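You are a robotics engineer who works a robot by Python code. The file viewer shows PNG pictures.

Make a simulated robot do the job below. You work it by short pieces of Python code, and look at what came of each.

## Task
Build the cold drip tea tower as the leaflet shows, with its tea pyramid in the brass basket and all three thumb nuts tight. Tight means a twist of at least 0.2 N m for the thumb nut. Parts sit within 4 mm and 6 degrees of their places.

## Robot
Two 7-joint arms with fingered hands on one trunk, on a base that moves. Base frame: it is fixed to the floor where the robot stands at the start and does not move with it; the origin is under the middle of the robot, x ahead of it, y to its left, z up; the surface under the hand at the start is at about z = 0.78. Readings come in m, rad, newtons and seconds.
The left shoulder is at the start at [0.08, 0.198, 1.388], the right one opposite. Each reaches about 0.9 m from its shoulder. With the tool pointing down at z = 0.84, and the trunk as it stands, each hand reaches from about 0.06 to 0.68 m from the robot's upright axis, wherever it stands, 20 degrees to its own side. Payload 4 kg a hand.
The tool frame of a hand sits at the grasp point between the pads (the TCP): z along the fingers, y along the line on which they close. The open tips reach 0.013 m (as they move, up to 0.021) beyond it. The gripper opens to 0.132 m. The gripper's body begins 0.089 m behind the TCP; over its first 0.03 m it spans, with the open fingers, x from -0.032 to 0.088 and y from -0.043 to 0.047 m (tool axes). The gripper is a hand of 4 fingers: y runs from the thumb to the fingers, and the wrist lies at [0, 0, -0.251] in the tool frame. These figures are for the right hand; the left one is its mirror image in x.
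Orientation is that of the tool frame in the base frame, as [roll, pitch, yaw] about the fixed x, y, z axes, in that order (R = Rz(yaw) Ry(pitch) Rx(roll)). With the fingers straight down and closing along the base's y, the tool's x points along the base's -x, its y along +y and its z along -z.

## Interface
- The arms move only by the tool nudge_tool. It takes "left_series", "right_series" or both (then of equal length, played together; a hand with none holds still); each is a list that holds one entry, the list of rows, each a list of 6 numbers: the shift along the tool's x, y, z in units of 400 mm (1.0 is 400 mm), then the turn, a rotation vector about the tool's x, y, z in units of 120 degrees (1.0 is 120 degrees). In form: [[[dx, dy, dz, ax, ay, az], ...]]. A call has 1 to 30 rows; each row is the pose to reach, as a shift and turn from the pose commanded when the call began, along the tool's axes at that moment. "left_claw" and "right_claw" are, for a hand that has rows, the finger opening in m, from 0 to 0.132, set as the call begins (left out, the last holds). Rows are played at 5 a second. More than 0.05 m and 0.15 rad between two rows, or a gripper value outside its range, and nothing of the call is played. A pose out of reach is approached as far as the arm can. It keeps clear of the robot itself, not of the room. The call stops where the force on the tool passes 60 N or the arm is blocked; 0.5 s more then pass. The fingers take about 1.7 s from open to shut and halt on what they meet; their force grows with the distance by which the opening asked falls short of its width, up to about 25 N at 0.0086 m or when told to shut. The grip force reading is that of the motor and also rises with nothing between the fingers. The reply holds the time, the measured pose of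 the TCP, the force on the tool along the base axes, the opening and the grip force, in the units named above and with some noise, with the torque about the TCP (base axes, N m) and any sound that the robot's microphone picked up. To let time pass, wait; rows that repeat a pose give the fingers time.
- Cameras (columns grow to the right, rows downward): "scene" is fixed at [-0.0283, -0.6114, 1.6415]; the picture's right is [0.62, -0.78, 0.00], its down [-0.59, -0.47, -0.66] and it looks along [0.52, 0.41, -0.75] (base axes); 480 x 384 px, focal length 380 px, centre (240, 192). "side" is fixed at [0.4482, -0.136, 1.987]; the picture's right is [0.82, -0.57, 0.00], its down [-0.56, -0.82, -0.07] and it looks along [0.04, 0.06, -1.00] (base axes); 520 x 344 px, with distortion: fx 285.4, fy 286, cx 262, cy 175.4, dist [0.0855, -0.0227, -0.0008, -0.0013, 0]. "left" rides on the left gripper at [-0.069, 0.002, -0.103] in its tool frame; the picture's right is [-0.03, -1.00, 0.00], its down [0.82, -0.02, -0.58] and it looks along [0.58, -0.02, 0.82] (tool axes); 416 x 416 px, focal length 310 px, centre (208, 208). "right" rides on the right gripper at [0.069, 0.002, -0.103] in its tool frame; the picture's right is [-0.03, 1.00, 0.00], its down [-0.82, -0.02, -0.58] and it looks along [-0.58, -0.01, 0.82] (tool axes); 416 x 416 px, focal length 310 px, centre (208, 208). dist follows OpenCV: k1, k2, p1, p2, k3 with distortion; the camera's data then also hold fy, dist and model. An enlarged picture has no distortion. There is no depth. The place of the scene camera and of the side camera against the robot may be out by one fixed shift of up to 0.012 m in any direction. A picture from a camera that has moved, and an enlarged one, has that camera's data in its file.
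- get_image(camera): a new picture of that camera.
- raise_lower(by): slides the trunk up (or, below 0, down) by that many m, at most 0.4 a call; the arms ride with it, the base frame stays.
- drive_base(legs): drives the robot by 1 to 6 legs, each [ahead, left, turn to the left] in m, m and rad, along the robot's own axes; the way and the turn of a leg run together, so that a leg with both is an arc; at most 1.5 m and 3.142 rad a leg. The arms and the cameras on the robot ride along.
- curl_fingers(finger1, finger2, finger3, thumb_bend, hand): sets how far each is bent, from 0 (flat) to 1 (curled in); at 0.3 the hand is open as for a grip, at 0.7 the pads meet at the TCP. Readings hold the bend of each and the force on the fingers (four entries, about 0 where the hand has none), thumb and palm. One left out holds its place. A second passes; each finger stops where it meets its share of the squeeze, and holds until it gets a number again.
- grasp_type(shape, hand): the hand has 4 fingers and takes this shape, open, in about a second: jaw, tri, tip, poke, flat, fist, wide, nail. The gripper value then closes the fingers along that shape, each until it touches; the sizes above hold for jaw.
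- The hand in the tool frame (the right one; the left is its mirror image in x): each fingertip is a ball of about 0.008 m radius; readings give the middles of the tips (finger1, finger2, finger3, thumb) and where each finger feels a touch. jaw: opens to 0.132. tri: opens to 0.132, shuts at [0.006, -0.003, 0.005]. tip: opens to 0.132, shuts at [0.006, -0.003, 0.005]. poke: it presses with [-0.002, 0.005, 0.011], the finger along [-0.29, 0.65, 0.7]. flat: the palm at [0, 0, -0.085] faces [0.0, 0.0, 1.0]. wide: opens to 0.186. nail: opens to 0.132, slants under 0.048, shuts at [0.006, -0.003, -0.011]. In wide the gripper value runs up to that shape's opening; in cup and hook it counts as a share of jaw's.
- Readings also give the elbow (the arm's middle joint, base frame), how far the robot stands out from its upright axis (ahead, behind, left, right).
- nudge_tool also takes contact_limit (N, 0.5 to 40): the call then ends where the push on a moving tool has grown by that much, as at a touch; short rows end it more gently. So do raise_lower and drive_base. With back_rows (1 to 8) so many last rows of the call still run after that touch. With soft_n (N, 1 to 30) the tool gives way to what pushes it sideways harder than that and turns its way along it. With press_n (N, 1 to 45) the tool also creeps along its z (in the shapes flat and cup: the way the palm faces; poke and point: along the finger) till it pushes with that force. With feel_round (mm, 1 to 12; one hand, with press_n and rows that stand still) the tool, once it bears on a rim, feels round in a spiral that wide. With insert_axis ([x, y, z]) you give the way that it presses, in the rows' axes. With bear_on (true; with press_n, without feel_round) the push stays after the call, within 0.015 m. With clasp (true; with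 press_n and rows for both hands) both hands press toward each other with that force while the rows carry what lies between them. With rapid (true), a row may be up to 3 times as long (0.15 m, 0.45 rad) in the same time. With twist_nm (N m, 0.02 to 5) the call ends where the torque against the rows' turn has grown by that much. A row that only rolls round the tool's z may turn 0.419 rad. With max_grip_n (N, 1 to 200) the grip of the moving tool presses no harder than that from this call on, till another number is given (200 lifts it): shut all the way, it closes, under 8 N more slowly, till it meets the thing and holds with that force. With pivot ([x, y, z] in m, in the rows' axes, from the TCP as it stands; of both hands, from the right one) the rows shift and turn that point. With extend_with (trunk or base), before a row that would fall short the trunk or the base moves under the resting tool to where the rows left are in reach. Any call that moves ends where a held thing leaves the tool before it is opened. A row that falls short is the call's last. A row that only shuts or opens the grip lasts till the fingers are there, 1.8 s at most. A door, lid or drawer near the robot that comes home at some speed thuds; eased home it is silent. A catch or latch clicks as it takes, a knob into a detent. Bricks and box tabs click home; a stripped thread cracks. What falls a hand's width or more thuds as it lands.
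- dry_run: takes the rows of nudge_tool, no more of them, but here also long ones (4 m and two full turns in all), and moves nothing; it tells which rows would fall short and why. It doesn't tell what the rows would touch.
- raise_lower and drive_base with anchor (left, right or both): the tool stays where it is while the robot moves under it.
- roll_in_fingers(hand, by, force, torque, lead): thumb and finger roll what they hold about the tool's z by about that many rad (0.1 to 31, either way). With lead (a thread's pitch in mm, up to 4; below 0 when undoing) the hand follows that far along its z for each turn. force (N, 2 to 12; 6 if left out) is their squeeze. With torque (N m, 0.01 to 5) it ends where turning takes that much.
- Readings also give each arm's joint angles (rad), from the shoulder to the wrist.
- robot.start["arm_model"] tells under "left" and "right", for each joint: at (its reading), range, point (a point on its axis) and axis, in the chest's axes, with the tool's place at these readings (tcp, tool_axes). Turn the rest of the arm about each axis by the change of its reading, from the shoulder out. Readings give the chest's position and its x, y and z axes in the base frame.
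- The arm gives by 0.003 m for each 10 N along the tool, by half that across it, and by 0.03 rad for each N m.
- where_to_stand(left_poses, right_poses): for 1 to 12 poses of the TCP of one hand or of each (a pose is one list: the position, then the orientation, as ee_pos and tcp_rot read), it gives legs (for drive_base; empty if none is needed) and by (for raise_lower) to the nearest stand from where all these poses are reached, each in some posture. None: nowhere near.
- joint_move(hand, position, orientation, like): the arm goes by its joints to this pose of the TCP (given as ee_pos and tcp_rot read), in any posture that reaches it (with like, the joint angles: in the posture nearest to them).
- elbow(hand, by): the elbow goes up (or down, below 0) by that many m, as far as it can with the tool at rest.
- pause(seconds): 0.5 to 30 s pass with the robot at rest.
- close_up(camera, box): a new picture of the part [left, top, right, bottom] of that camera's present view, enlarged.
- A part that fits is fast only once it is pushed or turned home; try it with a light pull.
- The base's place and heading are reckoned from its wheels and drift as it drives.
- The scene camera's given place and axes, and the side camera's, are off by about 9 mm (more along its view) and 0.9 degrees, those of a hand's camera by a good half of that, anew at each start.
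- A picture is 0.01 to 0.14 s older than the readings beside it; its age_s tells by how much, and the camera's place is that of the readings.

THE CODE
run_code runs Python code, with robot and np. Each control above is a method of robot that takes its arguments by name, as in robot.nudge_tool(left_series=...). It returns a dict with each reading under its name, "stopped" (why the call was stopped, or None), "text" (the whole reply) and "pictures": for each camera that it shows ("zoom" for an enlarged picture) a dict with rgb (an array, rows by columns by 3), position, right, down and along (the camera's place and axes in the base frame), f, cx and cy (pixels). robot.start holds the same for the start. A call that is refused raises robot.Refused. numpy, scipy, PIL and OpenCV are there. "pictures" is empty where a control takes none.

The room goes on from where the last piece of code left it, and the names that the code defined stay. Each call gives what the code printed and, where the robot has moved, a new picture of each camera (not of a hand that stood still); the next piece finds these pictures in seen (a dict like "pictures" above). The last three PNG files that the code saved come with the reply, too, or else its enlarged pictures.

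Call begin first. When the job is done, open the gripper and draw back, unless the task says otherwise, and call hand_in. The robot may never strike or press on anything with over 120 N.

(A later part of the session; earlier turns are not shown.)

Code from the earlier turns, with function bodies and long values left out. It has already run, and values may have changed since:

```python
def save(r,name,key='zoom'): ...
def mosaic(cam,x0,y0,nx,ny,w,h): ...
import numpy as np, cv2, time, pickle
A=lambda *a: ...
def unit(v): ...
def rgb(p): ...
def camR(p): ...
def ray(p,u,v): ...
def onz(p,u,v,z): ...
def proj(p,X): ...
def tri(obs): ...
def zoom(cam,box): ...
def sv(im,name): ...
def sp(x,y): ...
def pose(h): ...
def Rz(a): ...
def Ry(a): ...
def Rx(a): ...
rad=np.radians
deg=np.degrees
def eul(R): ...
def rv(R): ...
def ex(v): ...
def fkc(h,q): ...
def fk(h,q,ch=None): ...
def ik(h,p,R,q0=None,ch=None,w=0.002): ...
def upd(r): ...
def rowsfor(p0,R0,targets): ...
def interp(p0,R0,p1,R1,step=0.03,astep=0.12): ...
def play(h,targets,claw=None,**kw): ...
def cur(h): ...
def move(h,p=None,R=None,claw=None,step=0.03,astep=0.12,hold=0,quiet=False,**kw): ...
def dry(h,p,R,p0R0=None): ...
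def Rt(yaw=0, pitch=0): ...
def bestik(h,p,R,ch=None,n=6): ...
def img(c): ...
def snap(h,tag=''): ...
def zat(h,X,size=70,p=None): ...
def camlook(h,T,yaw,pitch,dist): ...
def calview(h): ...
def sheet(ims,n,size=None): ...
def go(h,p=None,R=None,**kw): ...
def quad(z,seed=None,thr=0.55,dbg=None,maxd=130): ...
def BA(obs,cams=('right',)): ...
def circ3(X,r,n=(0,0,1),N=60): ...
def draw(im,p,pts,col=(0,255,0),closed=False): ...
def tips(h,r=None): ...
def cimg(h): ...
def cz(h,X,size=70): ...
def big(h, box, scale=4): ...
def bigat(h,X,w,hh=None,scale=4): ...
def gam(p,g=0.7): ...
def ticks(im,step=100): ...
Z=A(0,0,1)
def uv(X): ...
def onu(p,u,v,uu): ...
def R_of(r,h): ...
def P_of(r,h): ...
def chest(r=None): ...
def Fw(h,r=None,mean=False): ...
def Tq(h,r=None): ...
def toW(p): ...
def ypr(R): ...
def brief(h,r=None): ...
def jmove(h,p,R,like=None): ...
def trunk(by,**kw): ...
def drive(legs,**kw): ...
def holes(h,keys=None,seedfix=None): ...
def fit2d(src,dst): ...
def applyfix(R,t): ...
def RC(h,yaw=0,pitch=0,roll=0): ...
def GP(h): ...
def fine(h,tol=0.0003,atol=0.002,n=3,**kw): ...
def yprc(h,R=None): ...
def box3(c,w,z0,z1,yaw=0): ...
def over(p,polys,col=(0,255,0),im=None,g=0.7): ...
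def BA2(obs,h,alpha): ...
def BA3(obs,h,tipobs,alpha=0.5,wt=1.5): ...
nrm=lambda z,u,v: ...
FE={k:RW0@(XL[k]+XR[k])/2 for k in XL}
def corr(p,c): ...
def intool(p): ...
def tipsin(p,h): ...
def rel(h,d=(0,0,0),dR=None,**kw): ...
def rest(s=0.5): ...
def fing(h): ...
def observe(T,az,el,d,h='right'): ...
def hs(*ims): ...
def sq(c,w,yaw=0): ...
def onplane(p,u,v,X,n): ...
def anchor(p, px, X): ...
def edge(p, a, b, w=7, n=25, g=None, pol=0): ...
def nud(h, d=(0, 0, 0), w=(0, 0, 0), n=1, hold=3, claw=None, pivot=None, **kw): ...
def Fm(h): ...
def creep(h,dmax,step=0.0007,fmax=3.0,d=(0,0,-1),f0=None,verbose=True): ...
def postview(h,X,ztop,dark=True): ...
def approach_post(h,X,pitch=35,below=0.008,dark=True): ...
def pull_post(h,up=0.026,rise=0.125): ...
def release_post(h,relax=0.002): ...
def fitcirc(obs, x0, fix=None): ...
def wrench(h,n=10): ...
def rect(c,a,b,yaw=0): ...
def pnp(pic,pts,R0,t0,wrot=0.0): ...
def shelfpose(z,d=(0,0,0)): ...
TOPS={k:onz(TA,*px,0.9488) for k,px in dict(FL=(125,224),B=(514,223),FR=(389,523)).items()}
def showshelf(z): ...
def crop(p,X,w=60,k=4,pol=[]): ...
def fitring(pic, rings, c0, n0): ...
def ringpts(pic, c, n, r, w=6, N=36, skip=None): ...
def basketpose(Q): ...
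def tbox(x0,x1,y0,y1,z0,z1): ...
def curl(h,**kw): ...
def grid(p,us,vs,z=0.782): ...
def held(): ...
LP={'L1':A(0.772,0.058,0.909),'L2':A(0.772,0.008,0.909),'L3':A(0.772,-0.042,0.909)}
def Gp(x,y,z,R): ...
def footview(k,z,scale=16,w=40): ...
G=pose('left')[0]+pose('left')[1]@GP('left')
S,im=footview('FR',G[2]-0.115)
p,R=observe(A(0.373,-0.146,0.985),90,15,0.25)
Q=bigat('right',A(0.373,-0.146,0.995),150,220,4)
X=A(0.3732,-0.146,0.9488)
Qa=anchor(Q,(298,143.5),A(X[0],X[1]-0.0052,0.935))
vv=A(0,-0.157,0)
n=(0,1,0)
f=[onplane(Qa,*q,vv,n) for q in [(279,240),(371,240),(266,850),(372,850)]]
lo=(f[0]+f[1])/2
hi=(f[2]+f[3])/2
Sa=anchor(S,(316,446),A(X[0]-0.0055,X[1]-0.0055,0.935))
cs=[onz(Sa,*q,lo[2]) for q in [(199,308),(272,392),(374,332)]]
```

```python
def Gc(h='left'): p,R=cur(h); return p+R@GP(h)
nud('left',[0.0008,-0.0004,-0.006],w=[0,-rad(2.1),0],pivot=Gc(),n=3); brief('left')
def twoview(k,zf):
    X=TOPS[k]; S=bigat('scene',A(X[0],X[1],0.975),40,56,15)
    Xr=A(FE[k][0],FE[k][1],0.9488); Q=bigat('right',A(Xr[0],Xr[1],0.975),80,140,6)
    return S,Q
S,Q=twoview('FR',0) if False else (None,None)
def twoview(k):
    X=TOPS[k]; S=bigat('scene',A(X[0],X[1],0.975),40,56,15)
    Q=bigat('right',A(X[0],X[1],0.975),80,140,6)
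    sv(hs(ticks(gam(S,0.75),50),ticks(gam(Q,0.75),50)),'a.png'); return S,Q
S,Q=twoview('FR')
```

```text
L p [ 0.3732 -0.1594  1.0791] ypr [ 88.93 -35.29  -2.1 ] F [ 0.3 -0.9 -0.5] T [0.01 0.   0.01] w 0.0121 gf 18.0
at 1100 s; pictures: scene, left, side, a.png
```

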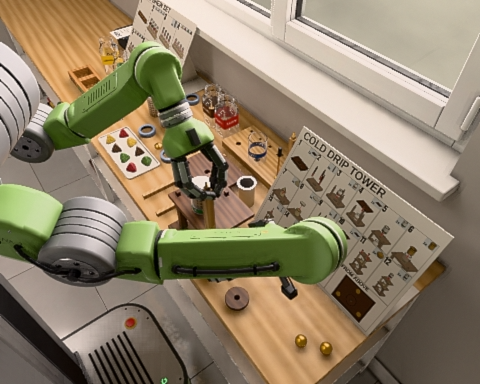

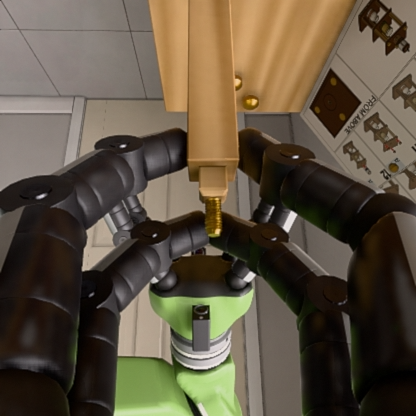

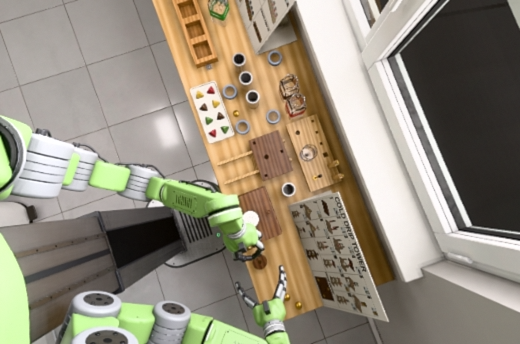

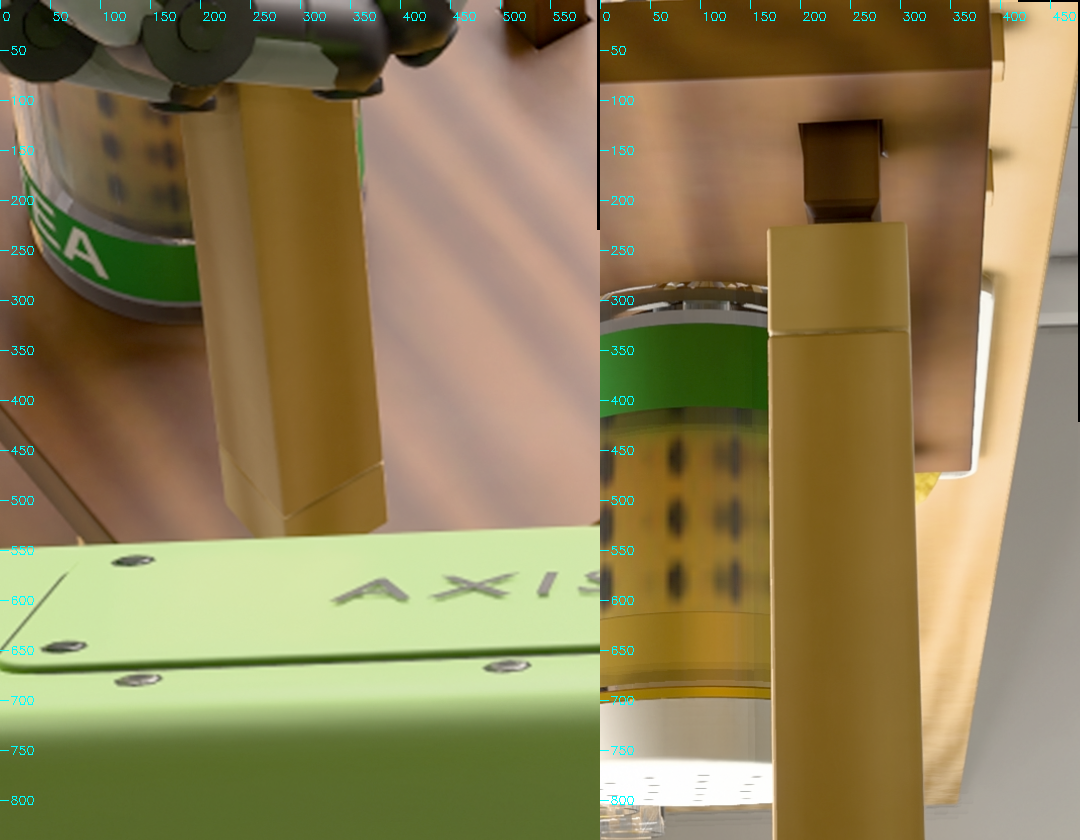

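```python
dS={'FR':Sa['position']-cimg('scene')['position']}; print(dS)
def footfit(k,Q,S,tb,tt,fb,fh,sc,X=None):
    # Q: tb tenon base centre px (front), tt tenon upper left/right px; fb foot corners px; fh high edge px; sc: scene left/right foot corners
    X=A(FE[k][0],FE[k][1],0.9488)
    Qa=anchor(Q,tb,A(X[0],X[1]-0.0056,0.935)); n=(0,1,0)
    t=[onplane(Qa,*q,X-A(0,0.005,0),n) for q in tt]
    f=[onplane(Qa,*q,X-A(0,0.009,0),n) for q in fb+fh]; lo=(f[0]+f[1])/2; hi=(f[2]+f[3])/2
    print('tenon u',(t[0][0]+t[1][0])/2,'w',abs(t[0][0]-t[1][0]),'foot',lo,'w',abs(f[0][0]-f[1][0]),'du',lo[0]-(t[0][0]+t[1][0])/2,'tilt top+u',deg(np.arctan2(hi[0]-lo[0],hi[2]-lo[2])))
    Sa=dict(S); Sa['position']=S['position']+dS[k]
    cs=[onz(Sa,*q,lo[2]) for q in sc]; c=(cs[0]+cs[1])/2; print('scene foot',c,'off',c-X, 'diag',cs[1]-cs[0])
    return lo,c
footfit('FR',Q,S,(240,121),[(205,200),(279,197)],[(168,228),(306,222)],[(173,830),(323,830)],[(228,505),(387,521)])
# tilt in v from the scene's near edge
Sa=dict(S); Sa['position']=S['position']+dS['FR']
for a,b in [((183,130),(223,455)),((353,110),(383,460))]:
    for ux in ([0.3642] if a[0]<300 else [0.3822]):
        p0=onplane(Sa,*a,A(ux,0,0),(1,0,0)); p1=onplane(Sa,*b,A(ux,0,0),(1,0,0)); print(p0,p1,deg(np.arctan2(p0[1]-p1[1],p0[2]-p1[2])))
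```

```text
{'FR': array([ 0.0004, -0.0012, -0.0006])}
Traceback (most recent call last):
  File "code143", line 12, in <module>
    footfit('FR',Q,S,(240,121),[(205,200),(279,197)],[(168,228),(306,222)],[(173,830),(323,830)],[(228,505),(387,521)])
    ~~~~~~~^^^^^^^^^^^^^^^^^^^^^^^^^^^^^^^^^^^^^^^^^^^^^^^^^^^^^^^^^^^^^^^^^^^^^^^^^^^^^^^^^^^^^^^^^^^^^^^^^^^^^^^^^^^^
  File "code143", line 4, in footfit
    X=A(FE[k][0],FE[k][1],0.9488)
        ~~^^^
KeyError: 'FR'
at 1100 s; pictures: none, as the robot has not moved
```

```python
for k in ('FR','FL','B'): FE[k]=A(FE['b'+k][0],FE['b'+k][1],0.9488)
footfit('FR',Q,S,(240,121),[(205,200),(279,197)],[(168,228),(306,222)],[(173,830),(323,830)],[(228,505),(387,521)])
Sa=dict(S); Sa['position']=S['position']+dS['FR']
for a,b in [((183,130),(223,455)),((353,110),(383,460))]:
    for ux in ([0.3642] if a[0]<300 else [0.3822]):
        p0=onplane(Sa,*a,A(ux,0,0),(1,0,0)); p1=onplane(Sa,*b,A(ux,0,0),(1,0,0)); print(p0,p1,deg(np.arctan2(p0[1]-p1[1],p0[2]-p1[2])))
```

```text
tenon u 0.3731755669395442 w 0.009773418416570867 foot [ 0.3738 -0.155   0.9514] w 0.01783459110233826 du 0.0005836064170388622 tilt top+u 0.09794870038451593
scene foot [ 0.3733 -0.1459  0.9514] off [0.0001 0.0001 0.0026] diag [ 0.0176 -0.0169  0.    ]
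[ 0.3642 -0.1368  1.039 ] [ 0.3642 -0.1381  0.9649] 1.0383580194171944
[ 0.3822 -0.1532  1.046 ] [ 0.3822 -0.1543  0.9665] 0.7706651770069153
at 1100 s; pictures: none, as the robot has not moved
```

```python
nud('left',[-0.0004,0,0],w=[rad(0.5),0,0],pivot=Gc()-0.114*Z)
f0,t0=wrench('left',3)
s,F=creep('left',0.020,0.001,2.0,f0=f0); brief('left'); w_=wrench('left',3); print(w_[0]-f0,w_[1]-t0)
S,Q=twoview('FR')
```

```text
creep [(1.0, [0.2, 0.0, -0.0]), (2.0, [0.3, -0.1, 0.2]), (3.0, [-0.1, -0.4, 0.0]), (4.0, [0.2, -0.1, 1.6]), (5.0, [0.2, -0.2, 4.2])] 
L p [ 0.3728 -0.1612  1.0783] ypr [ 88.7  -34.78  -2.61] F [ 1.1 -0.4  3.7] T [ 0.03 -0.01 -0.01] w 0.0123 gf 19.0 
[ 0.089  -0.3763  4.6733] [ 0.0793 -0.0142 -0.01  ]
at 1110 s; pictures: scene, left, side, a.png
```

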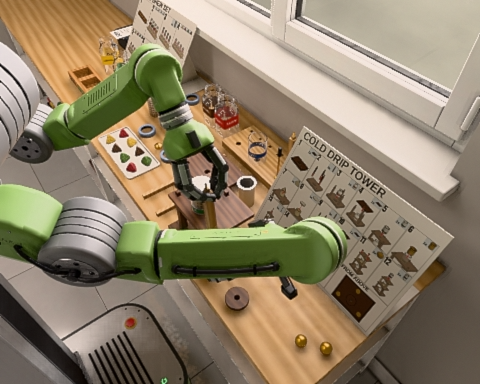

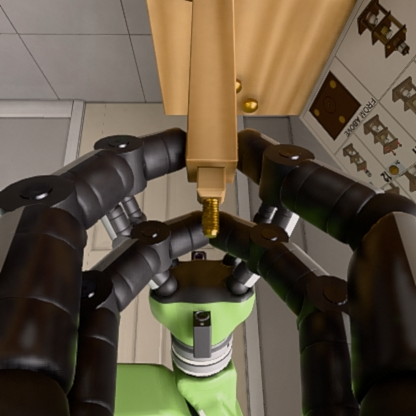

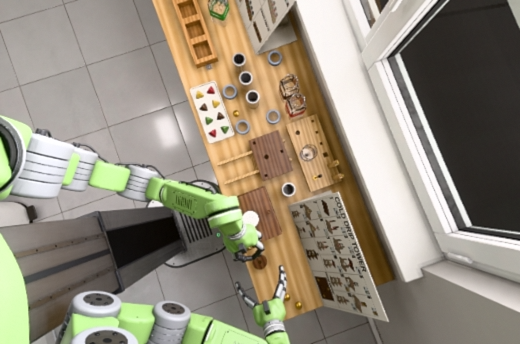

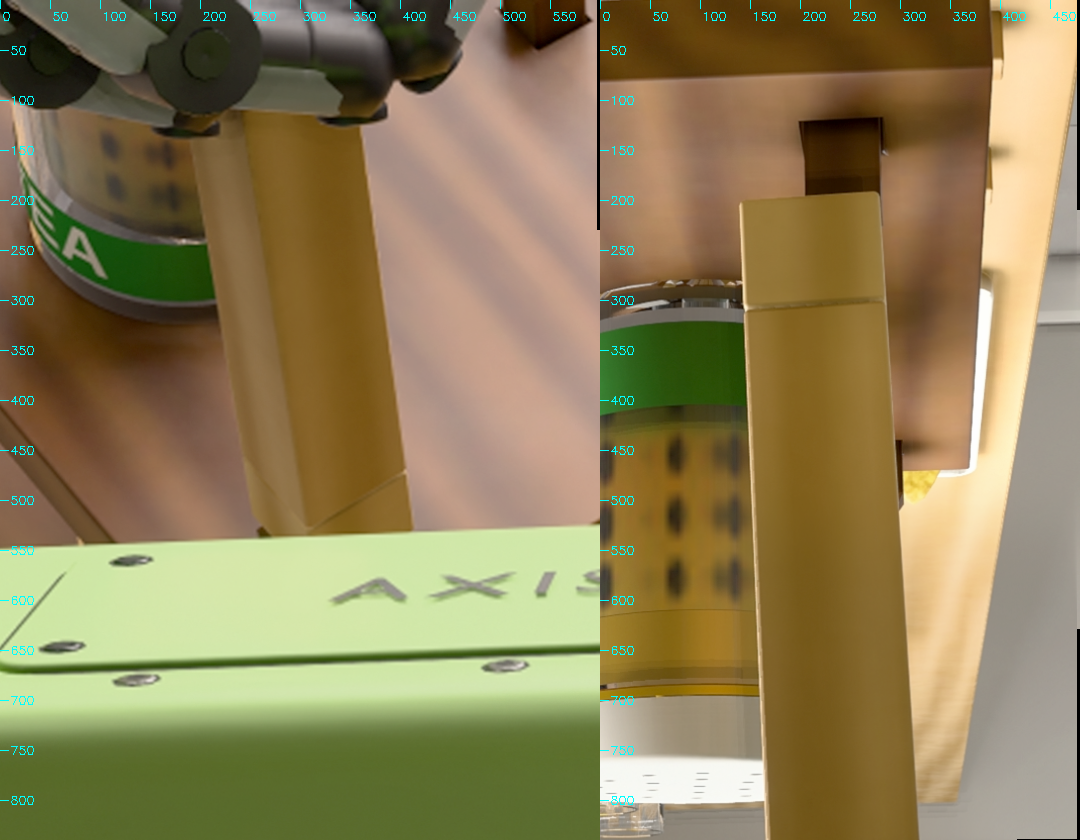

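```python
nud('left',[0,0,0.004],n=2)
def rectify(p,O,e1,e2,r1,r2,res=0.0001):
    a=np.arange(r1[0],r1[1],res); b=np.arange(r2[1],r2[0],-res)
    P_=A(O)+a[None,:,None]*A(e1)+b[:,None,None]*A(e2); q=proj(p,P_)-0.5
    return cv2.remap(rgb(p),q[...,0].astype(np.float32),q[...,1].astype(np.float32),cv2.INTER_LINEAR),a,b
def pairedge(im,a,rows,w,tol=0.0008,rng=0.007):
    g=cv2.GaussianBlur((im.astype(np.float32)/255)**0.6,(0,0),1.5)[rows].mean(0); D=np.zeros(len(a)); D[3:-3]=np.linalg.norm(g[6:]-g[:-6],axis=1)
    res=a[1]-a[0]; best=(0,0,0)
    for n in range(int((w-tol)/res),int((w+tol)/res)+1):
        s=np.sqrt(D[:-n]*D[n:]); c=(a[:-n]+a[n:])/2; s=s*(abs(c)<rng); i=s.argmax()
        if s[i]>best[0]: best=(s[i],c[i],n*res)
    return best[1],best[2]
def footu(k,zf,show=True):
    X=FE[k]; Q=bigat('right',A(X[0],X[1],0.985),80,150,6)
    imT,a,b=rectify(Q,A(X[0],X[1]-0.005,0),(1,0,0),Z,(-0.02,0.02),(0.925,1.03))
    imP,a,b=rectify(Q,A(X[0],X[1]-0.009,0),(1,0,0),Z,(-0.02,0.02),(0.925,1.03))
    t,tw=pairedge(imT,a,(b>0.9385)&(b<0.944),0.0098,0.0005,0.004)
    f,fw=pairedge(imP,a,(b>zf+0.003)&(b<zf+0.010),0.018); h_,hw=pairedge(imP,a,(b>1.018)&(b<1.028),0.018)
    tilt=deg(np.arctan2(h_-f,1.023-zf-0.0065)); f0_=f-np.tan(rad(tilt))*0.0065
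    print('tenon %.2f (w %.1f) foot %.2f (w %.1f) du %.2f mm, tilt(top+u) %.2f'%(t*1e3,tw*1e3,f0_*1e3,fw*1e3,(f0_-t)*1e3,tilt))
    im=gam(imP,0.75).copy(); X_=lambda u:int((u-a[0])/1e-4); Y_=lambda z:int((b[0]-z)/1e-4)
    for s in (-1,1):
        cv2.line(im,(X_(t+s*tw/2),Y_(0.9385)),(X_(t+s*tw/2),Y_(0.944)),(0,255,0),1)
        cv2.line(im,(X_(f+s*fw/2),Y_(zf+0.0065)),(X_(h_+s*hw/2),Y_(1.023)),(255,0,0),1)
    for z in np.arange(0.93,0.975,0.005): cv2.line(im,(0,Y_(z)),(12,Y_(z)),(0,255,255),1); cv2.putText(im,'%.3f'%z,(14,Y_(z)+4),0,0.4,(0,255,255),1)
    return f0_-t,tilt,im
du,tilt,im=footu('FR',0.951)
nud('left',[-du,0,0],w=[0,-rad(tilt),0],pivot=Gc()-0.114*Z,n=2)
du,tilt,im2=footu('FR',0.951)
S=bigat('scene',A(*TOPS['FR'][:2],0.975),40,56,15)
sv(hs(im,im2,ticks(gam(S,0.75),50)),'a.png')
```

```text
tenon -1.00 (w 10.0) foot 2.21 (w 18.5) du 3.21 mm, tilt(top+u) -1.40
tenon -1.10 (w 10.0) foot -0.92 (w 18.5) du 0.18 mm, tilt(top+u) -0.26
at 1113 s; pictures: scene, side, a.png
```

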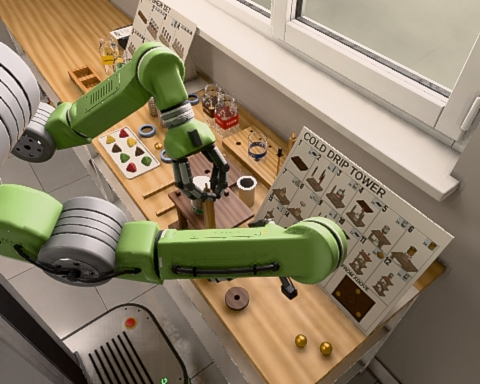

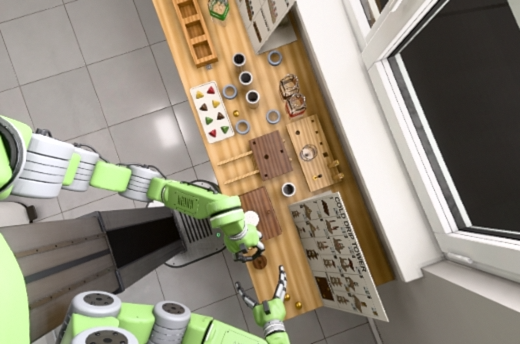

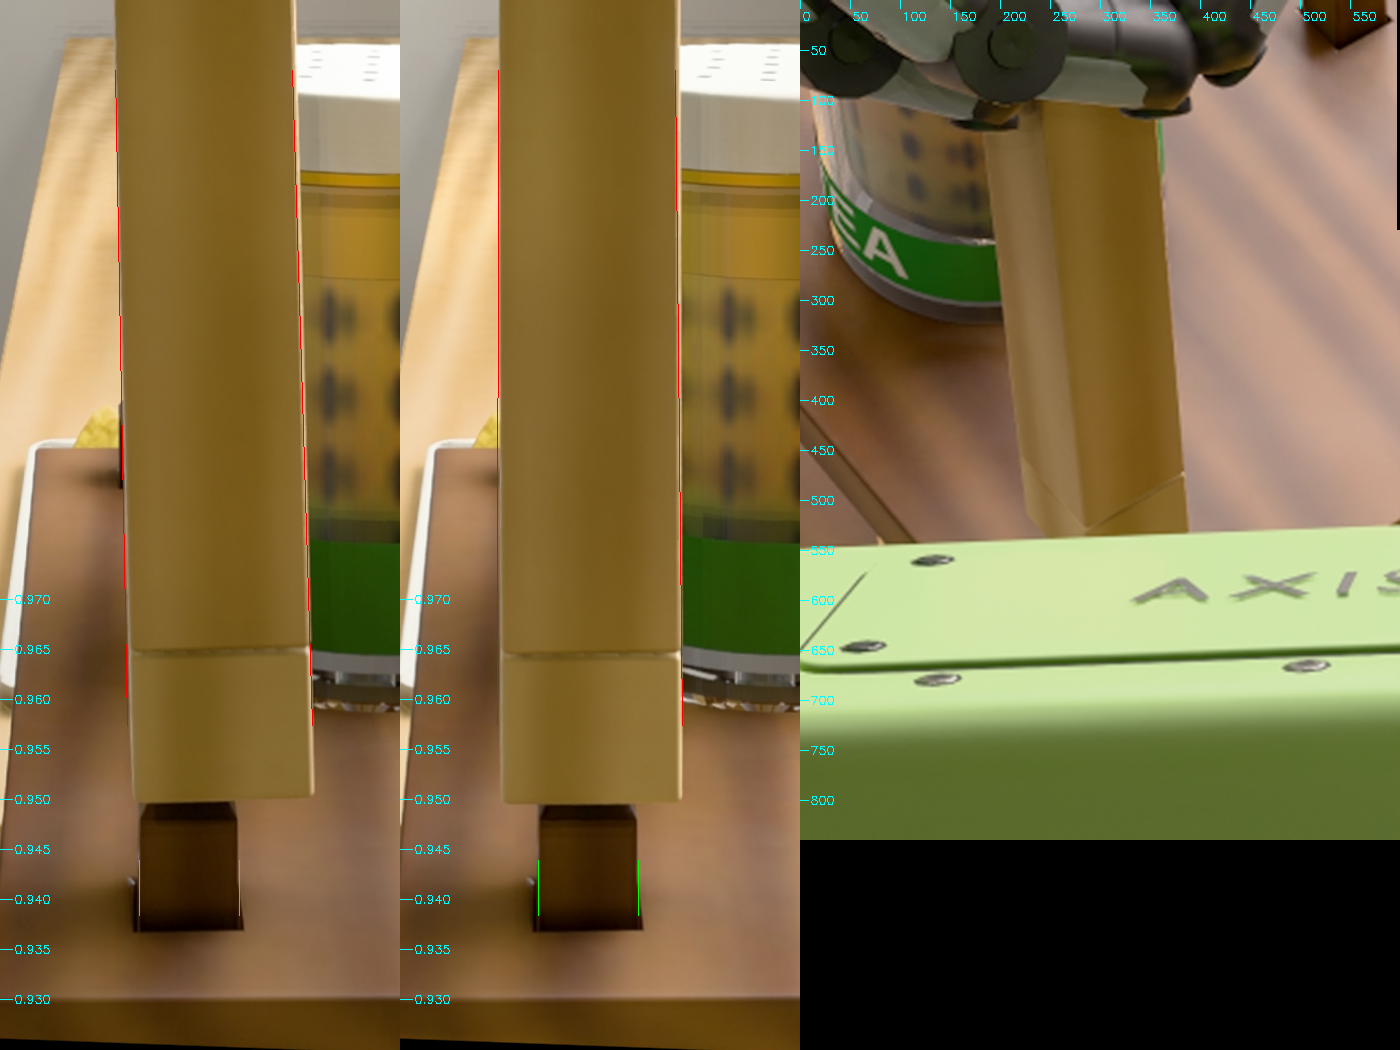

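```python
s,F=creep('left',0.018,0.001,2.0,f0=f0); brief('left')
du,tilt,im2=footu('FR',0.9497-s+0.012)
sv(im2,'a.png')
```

```text
creep [(1.0, [0.2, -0.4, 0.0]), (2.0, [0.2, -0.1, 0.3]), (3.0, [-0.1, 0.2, -0.1]), (4.0, [0.0, -0.2, 0.1]), (5.0, [0.3, -0.1, 0.0]), (6.0, [-0.2, 0.0, 0.4]), (7.0, [-0.0, -0.4, -0.2]), (8.0, [0.0, -0.0, -0.1]), (9.0, [0.2, -0.3, 0.0]), (10.0, [-0.2, -0.4, 0.1]), (11.0, [0.1, -0.1, -0.1]), (12.0, [-0.0, 0.1, -0.1]), (13.0, [0.0, -0.3, 0.1]), (14.0, [0.1, 0.2, 0.1]), (15.0, [-0.1, -0.2, 0.0]), (16.0, [-0.4, 0.0, 1.6]), (17.0, [0.4, 0.3, 3.7])] 
L p [ 0.3728 -0.1611  1.064 ] ypr [ 89.56 -34.38  -1.18] F [ 0.2 -0.6  3.3] T [ 0.05  0.02 -0.02] w 0.0123 gf 18.9 
tenon 3.35 (w 9.3) foot -0.98 (w 17.2) du -4.33 mm, tilt(top+u) -0.20
at 1128 s; pictures: scene, left, side, a.png
```

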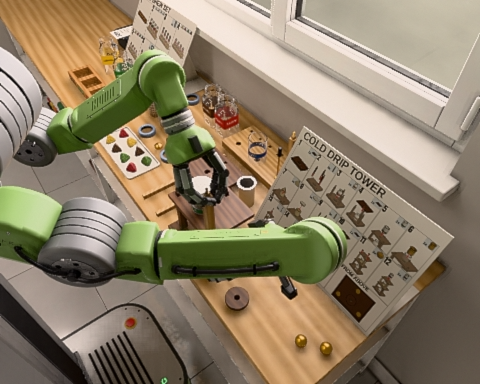

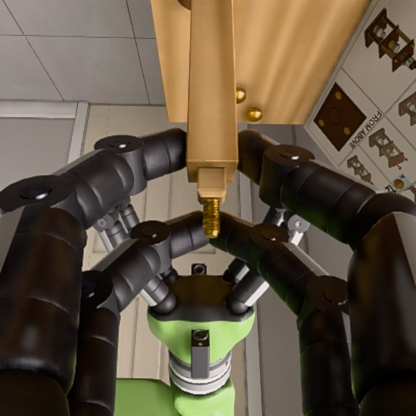

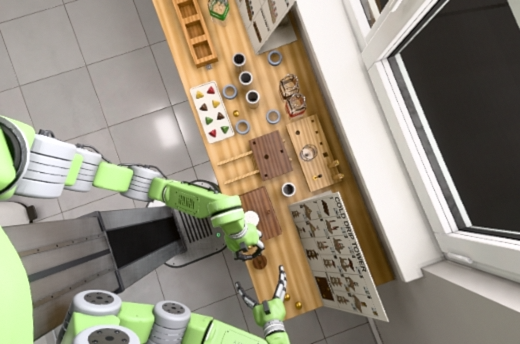

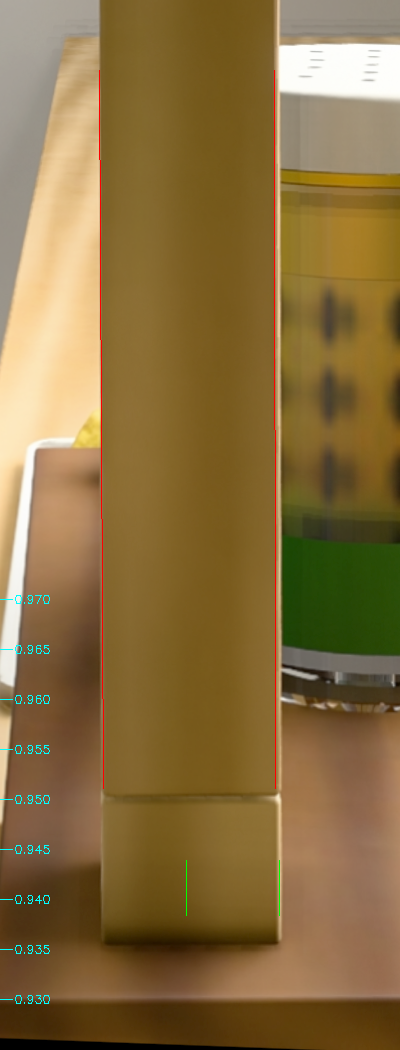

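```python
release_post('left')
go('left',cur('left')[0]+A(0.02,0.03,0.03),step=0.02,quiet=True)
R1=RC('left',-45,35)
go('left',A(0.55,0.0,1.15),R1,step=0.035,quiet=True)
go('left',A(0.66,0.01,1.13),RC('left',0,35),step=0.035,quiet=True)
print(chest()[0]); trunk(1.305-chest()[0][2]); brief('right')
go('left',A(0.715,0.0095,0.985),RC('left',0,35),claw=0.028,step=0.02,quiet=True)
LP['L2']=A(0.772,0.010,0.909)
approach_post('left',LP['L2'],dark=False)
```

```text
L p [ 0.3718 -0.1342  1.1276] ypr [ 89.68 -34.49  -1.07] F [-0.3 -0.5 -0.2] T [-0.01  0.01  0.  ] w 0.0348 gf 0.2 
[ 0.0044 -0.0078  1.4219]
chest [ 0.0045 -0.0073  1.3075] None
R p [ 0.3708 -0.2678  0.8977] ypr [89.91 39.71  0.09] F [-0.  -0.6  0.2] T [0. 0. 0.] w 0.1317 gf 0.0 
post v (low,top) 0.01071108049950141 0.010866353023508864 width 0.01829998113302267 0.017917916039053197 grip [0.7611 0.0109 0.9135]
move [ 0.0109  0.     -0.0125]
L p [0.7841 0.0103 0.9164] ypr [-179.97  -34.66    0.32] F [ 0.6 -0.3  0. ] T [-0.04 -0.02  0.01] w 0.0275 gf 0.1 
post v (low,top) 0.010852832813099272 0.011023708365146087 width 0.01839191394306012 0.018130314088629043 grip [0.7715 0.0108 0.9026]
at 1150 s; pictures: scene, right, left, side, a.png
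```

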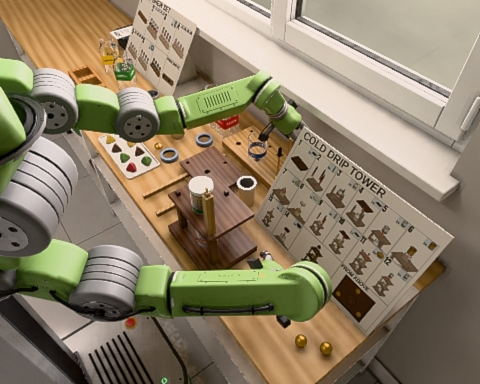

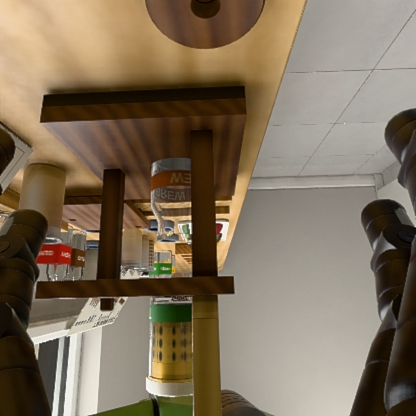

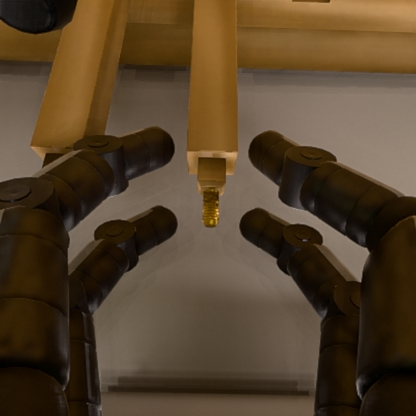

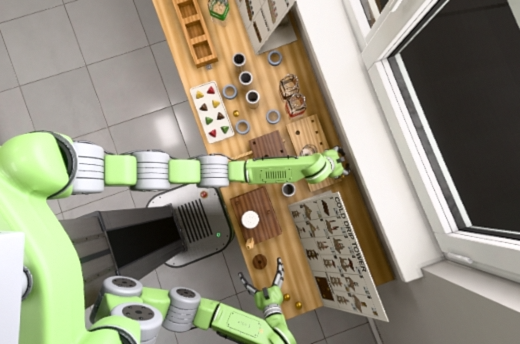

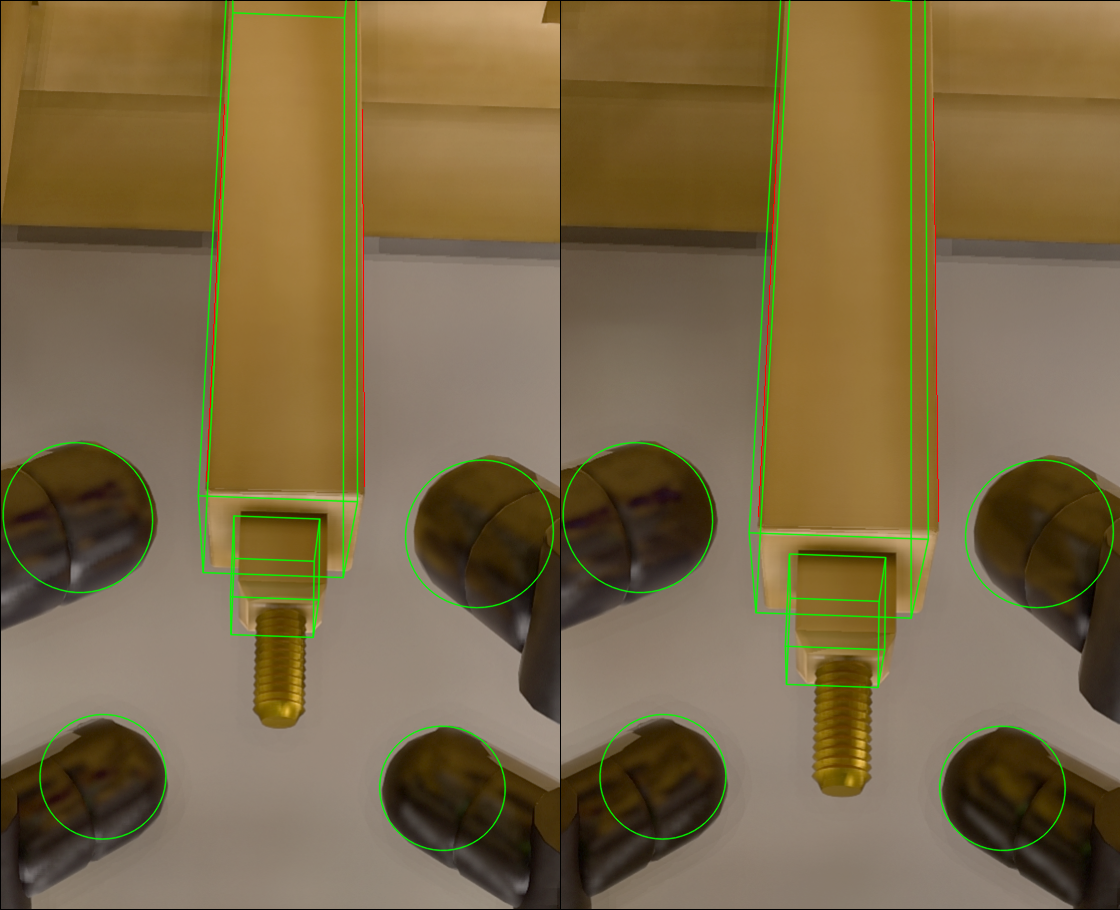

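```python
nud('left',[0.0005,0,-0.0025])
pull_post('left',up=0.030,rise=0.125)
go('left',A(0.68,0.02,1.09),step=0.03,quiet=True)
trunk(1.42-chest()[0][2])
R=RC('left',-89.55,35); R1=RC('left',-45,35)
go('left',Gp(0.58,-0.03,1.15,R1),R1,step=0.03,quiet=True)
go('left',Gp(0.50,-0.075,1.11,R),R,step=0.03,quiet=True)
go('left',Gp(0.4683,-0.0755,1.085,R),R,step=0.015)
p,Rr=observe(A(0.468,-0.0735,0.975),90,8,0.31); print(p,yprc('right',Rr))
go('right',p,Rr,step=0.03)
r=rel('left',[0,0,-0.014],step=0.005,contact_limit=2.5); rest(0.5)
du,tilt,im=footu('B',0.957)
S=bigat('scene',A(*TOPS['B'][:2],0.975),40,56,15)
sv(hs(im,ticks(over(S,box3(TOPS['B'],0.010,0.935,0.9488,0.45),g=0.75),50)),'a.png')
```

```text
L p [0.785  0.0103 0.9136] ypr [-179.97  -34.66    0.32] F [-0.1 -0.3  0.9] T [0.01 0.01 0.  ] w 0.0123 gf 18.3 
  ff [17.6, 0.0, 0.1, 0.0, 17.7, 0.1] tips [[-0.0182, 0.0142, 0.0054], [0.0186, 0.0051, 0.0012], [0.0182, -0.0054, 0.0023], [-0.017, -0.0121, 0.0055]] {'left_touch': [[-0.0182, 0.0094, 0.0057], None, None, [-0.018, -0.0082, 0.0049]]}
L p [0.7841 0.0083 0.9431] ypr [-179.85  -34.72    0.32] F [-0.4 -0.2 -0.3] T [ 0.02 -0.    0.01] w 0.0123 gf 17.6 
L p [0.759  0.0097 0.9496] ypr [-179.85  -34.72    0.32] F [-0.4 -0.2 -0.2] T [-0.    0.01  0.01] w 0.0122 gf 17.8 
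L p [0.7604 0.0096 1.0749] ypr [-179.85  -34.61    0.21] F [-0.8  0.1  0.5] T [ 0.03 -0.03  0.04] w 0.0122 gf 17.4 
chest [ 0.0041 -0.008   1.4169] None
L p [ 0.4682 -0.09    1.0986] ypr [ 90.54 -34.95  -0.32] F [-0.3  0.5 -0.2] T [0.02 0.04 0.01] w 0.0122 gf 17.6 
[ 0.4657 -0.2573  0.9976] [90.  46.7  0. ]
R p [ 0.4663 -0.2565  0.9992] ypr [89.96 46.87  0.09] F [0.4 0.3 0.2] T [ 0.03 -0.03 -0.03] w 0.1317 gf 0.1 
L p [ 0.4679 -0.0883  1.0849] ypr [ 90.54 -34.95  -0.21] F [-1.1  0.2  0.4] T [-0.02  0.05 -0.02] w 0.0122 gf 17.9 
tenon -0.70 (w 10.0) foot 1.51 (w 17.6) du 2.21 mm, tilt(top+u) -0.96
at 1168 s; pictures: scene, right, left, side, a.png
```

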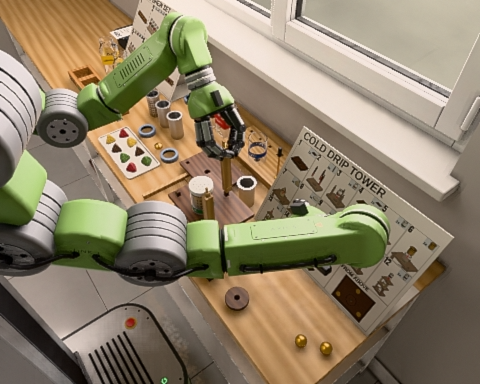

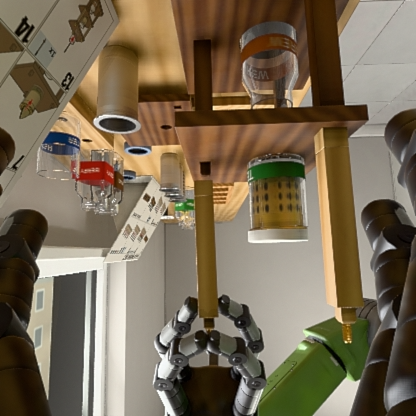

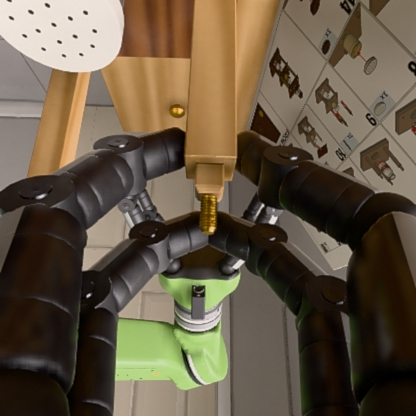

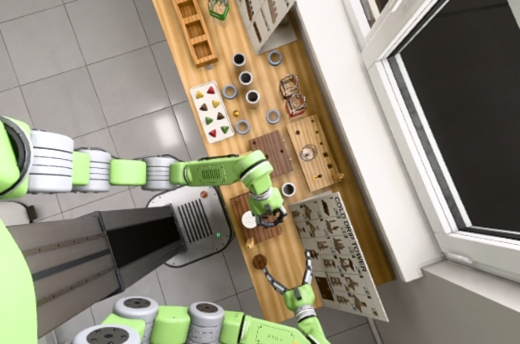

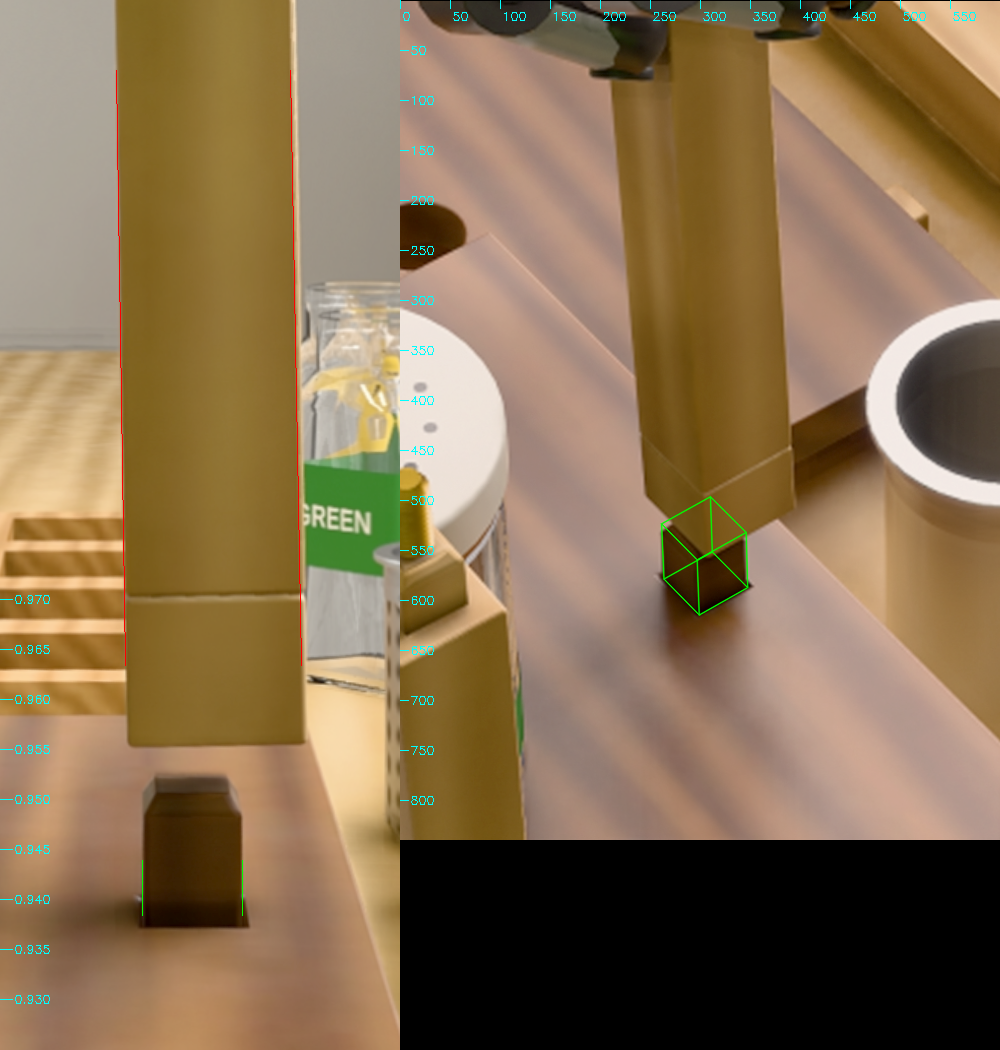

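```python
dS['B']=A(0,0,0)
def scenefoot(k,S,sc,zf,du=None):
    X=TOPS[k] if not np.any(dS[k]) else FE[k]
    Sa=dict(S); Sa['position']=S['position']+dS[k]
    cs=[onz(Sa,*q,zf) for q in sc]; c=(cs[0]+cs[1])/2; off=c-X
    print('scene off',off[:2]*1e3,'diag',(cs[1]-cs[0])[:2]*1e3)
    if du is not None:
        d=c-Sa['position']; dv=off[1]+(du-off[0])*d[1]/d[0]; print('dv given du',dv*1e3); return off[1],dv
    return off[1],None
dv0,dv1=scenefoot('B',S,[(246,496),(395,509)],0.9548,du)
for a,b,ux in [((211,90),(241,430),0.4683-0.009+0.001),((369,45),(391,445),0.4683+0.009+0.001)]:
    pass
dv=(dv0+dv1)/2
nud('left',[-du,-dv,-0.004],w=[0,-rad(tilt),0],pivot=Gc()-0.114*Z,n=2)
du,tilt,im=footu('B',0.9515)
S=bigat('scene',A(*TOPS['B'][:2],0.975),40,56,15)
sv(hs(im,ticks(over(S,[sq(A(*TOPS['B'][:2],0.9508),0.018,0.45)]+box3(TOPS['B'],0.018,0.9508,1.04,0.45)[2:],g=0.75),50)),'a.png')
```

```text
scene off [ 2.4632 -1.4883] diag [ 17.9224 -17.0378]
dv given du -1.8594042577929322
tenon -0.65 (w 9.9) foot -0.42 (w 17.5) du 0.23 mm, tilt(top+u) -0.26
at 1170 s; pictures: scene, left, side, a.png
```

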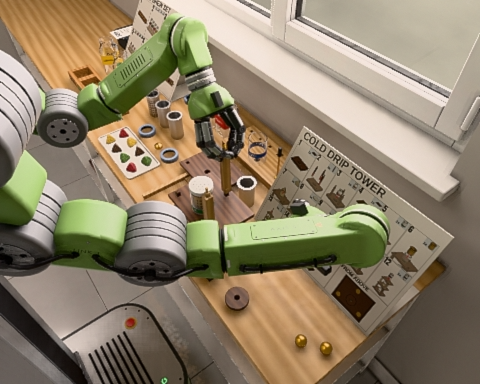

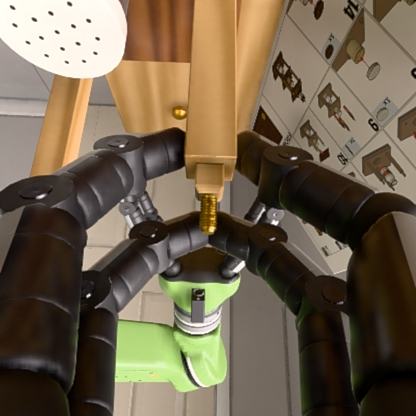

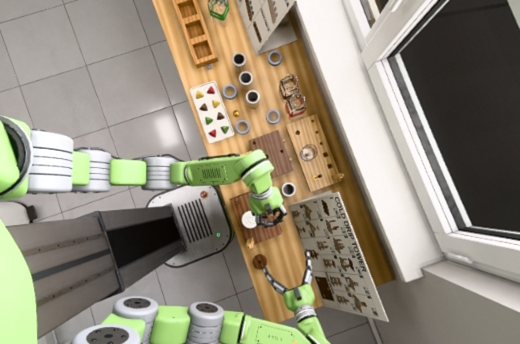

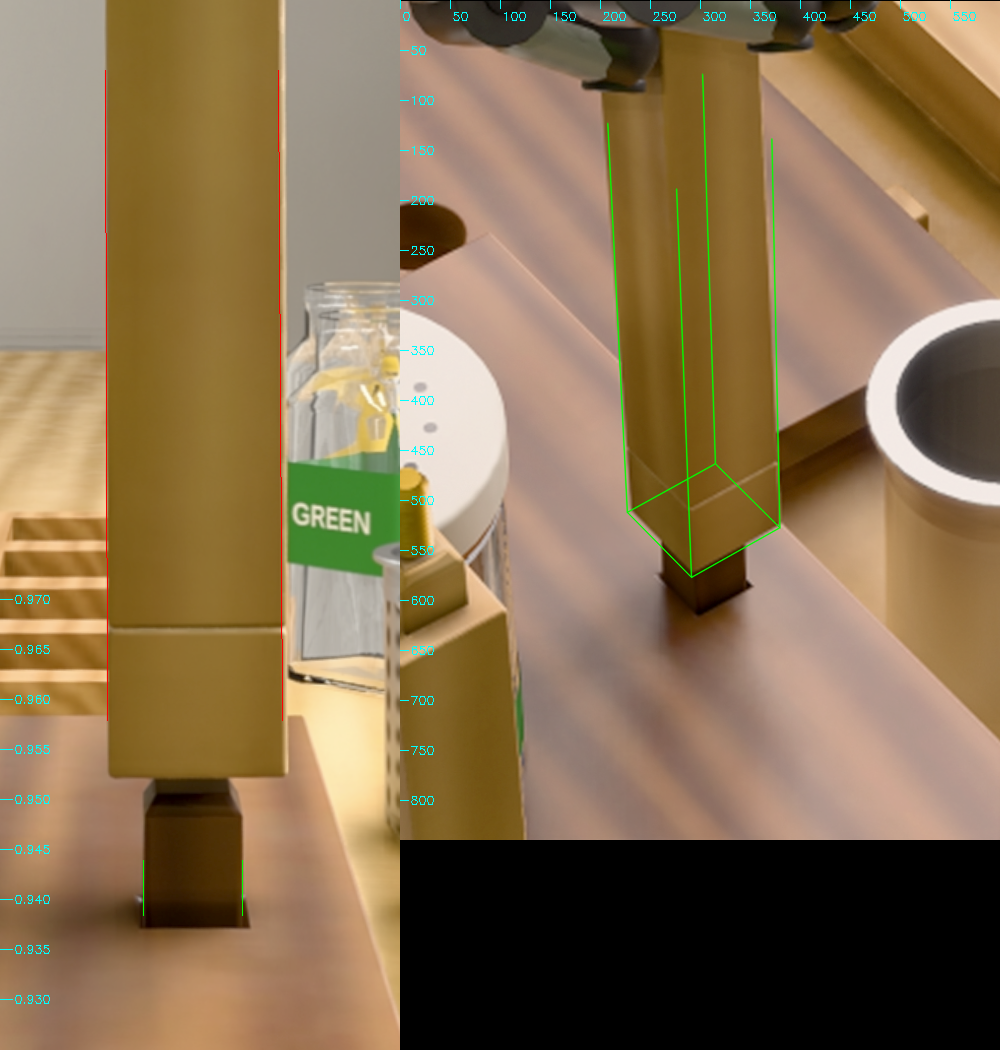

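```python
f0,t0=wrench('left',2)
nud('left',[-0.0002,0,-0.0005],w=[rad(0.7),0,0],pivot=Gc()-0.114*Z)
du,tilt,im=footu('B',0.9515)
if abs(du)>0.0004: nud('left',[-du,0,0]); du,tilt,im=footu('B',0.9515)
s,F=creep('left',0.021,0.001,2.0,f0=f0); brief('left')
du,tilt,im2=footu('B',0.945)
S=bigat('scene',A(*TOPS['B'][:2],0.975),40,56,15)
sv(hs(im,im2,ticks(over(S,[sq(A(*TOPS['B'][:2],0.935),0.018,0.45)]+box3(TOPS['B'],0.018,0.935,1.04,0.45)[2:],g=0.75),50)),'a.png')
```

```text
tenon -0.80 (w 10.0) foot -1.15 (w 17.5) du -0.34 mm, tilt(top+u) -0.04
creep [(1.0, [-0.1, -0.2, 0.2]), (2.0, [-0.1, -0.1, -0.1]), (3.0, [-0.4, 0.2, -0.4]), (4.0, [-0.6, 0.4, -0.1]), (5.0, [-0.4, 0.3, -0.3]), (6.0, [-0.1, -0.1, -0.3]), (7.0, [-0.1, 0.3, -0.1]), (8.0, [0.1, 0.0, -0.2]), (9.0, [-0.0, 0.3, -0.2]), (10.0, [-0.2, 0.3, -0.1]), (11.0, [0.2, 0.4, -0.1]), (12.0, [-0.3, 0.3, -0.3]), (13.0, [-0.1, 0.2, -0.1]), (14.0, [-0.4, 0.1, 0.0]), (15.0, [-0.3, -0.2, 1.3]), (16.0, [-0.3, 0.3, 3.6])] 
L p [ 0.4695 -0.0867  1.0649] ypr [ 91.11 -34.15   0.66] F [ 0.1 -0.6  4. ] T [0.06 0.01 0.  ] w 0.0114 gf 15.9 
tenon 2.45 (w 10.3) foot -1.11 (w 17.4) du -3.56 mm, tilt(top+u) 0.08
at 1186 s; pictures: scene, left, side, a.png
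```

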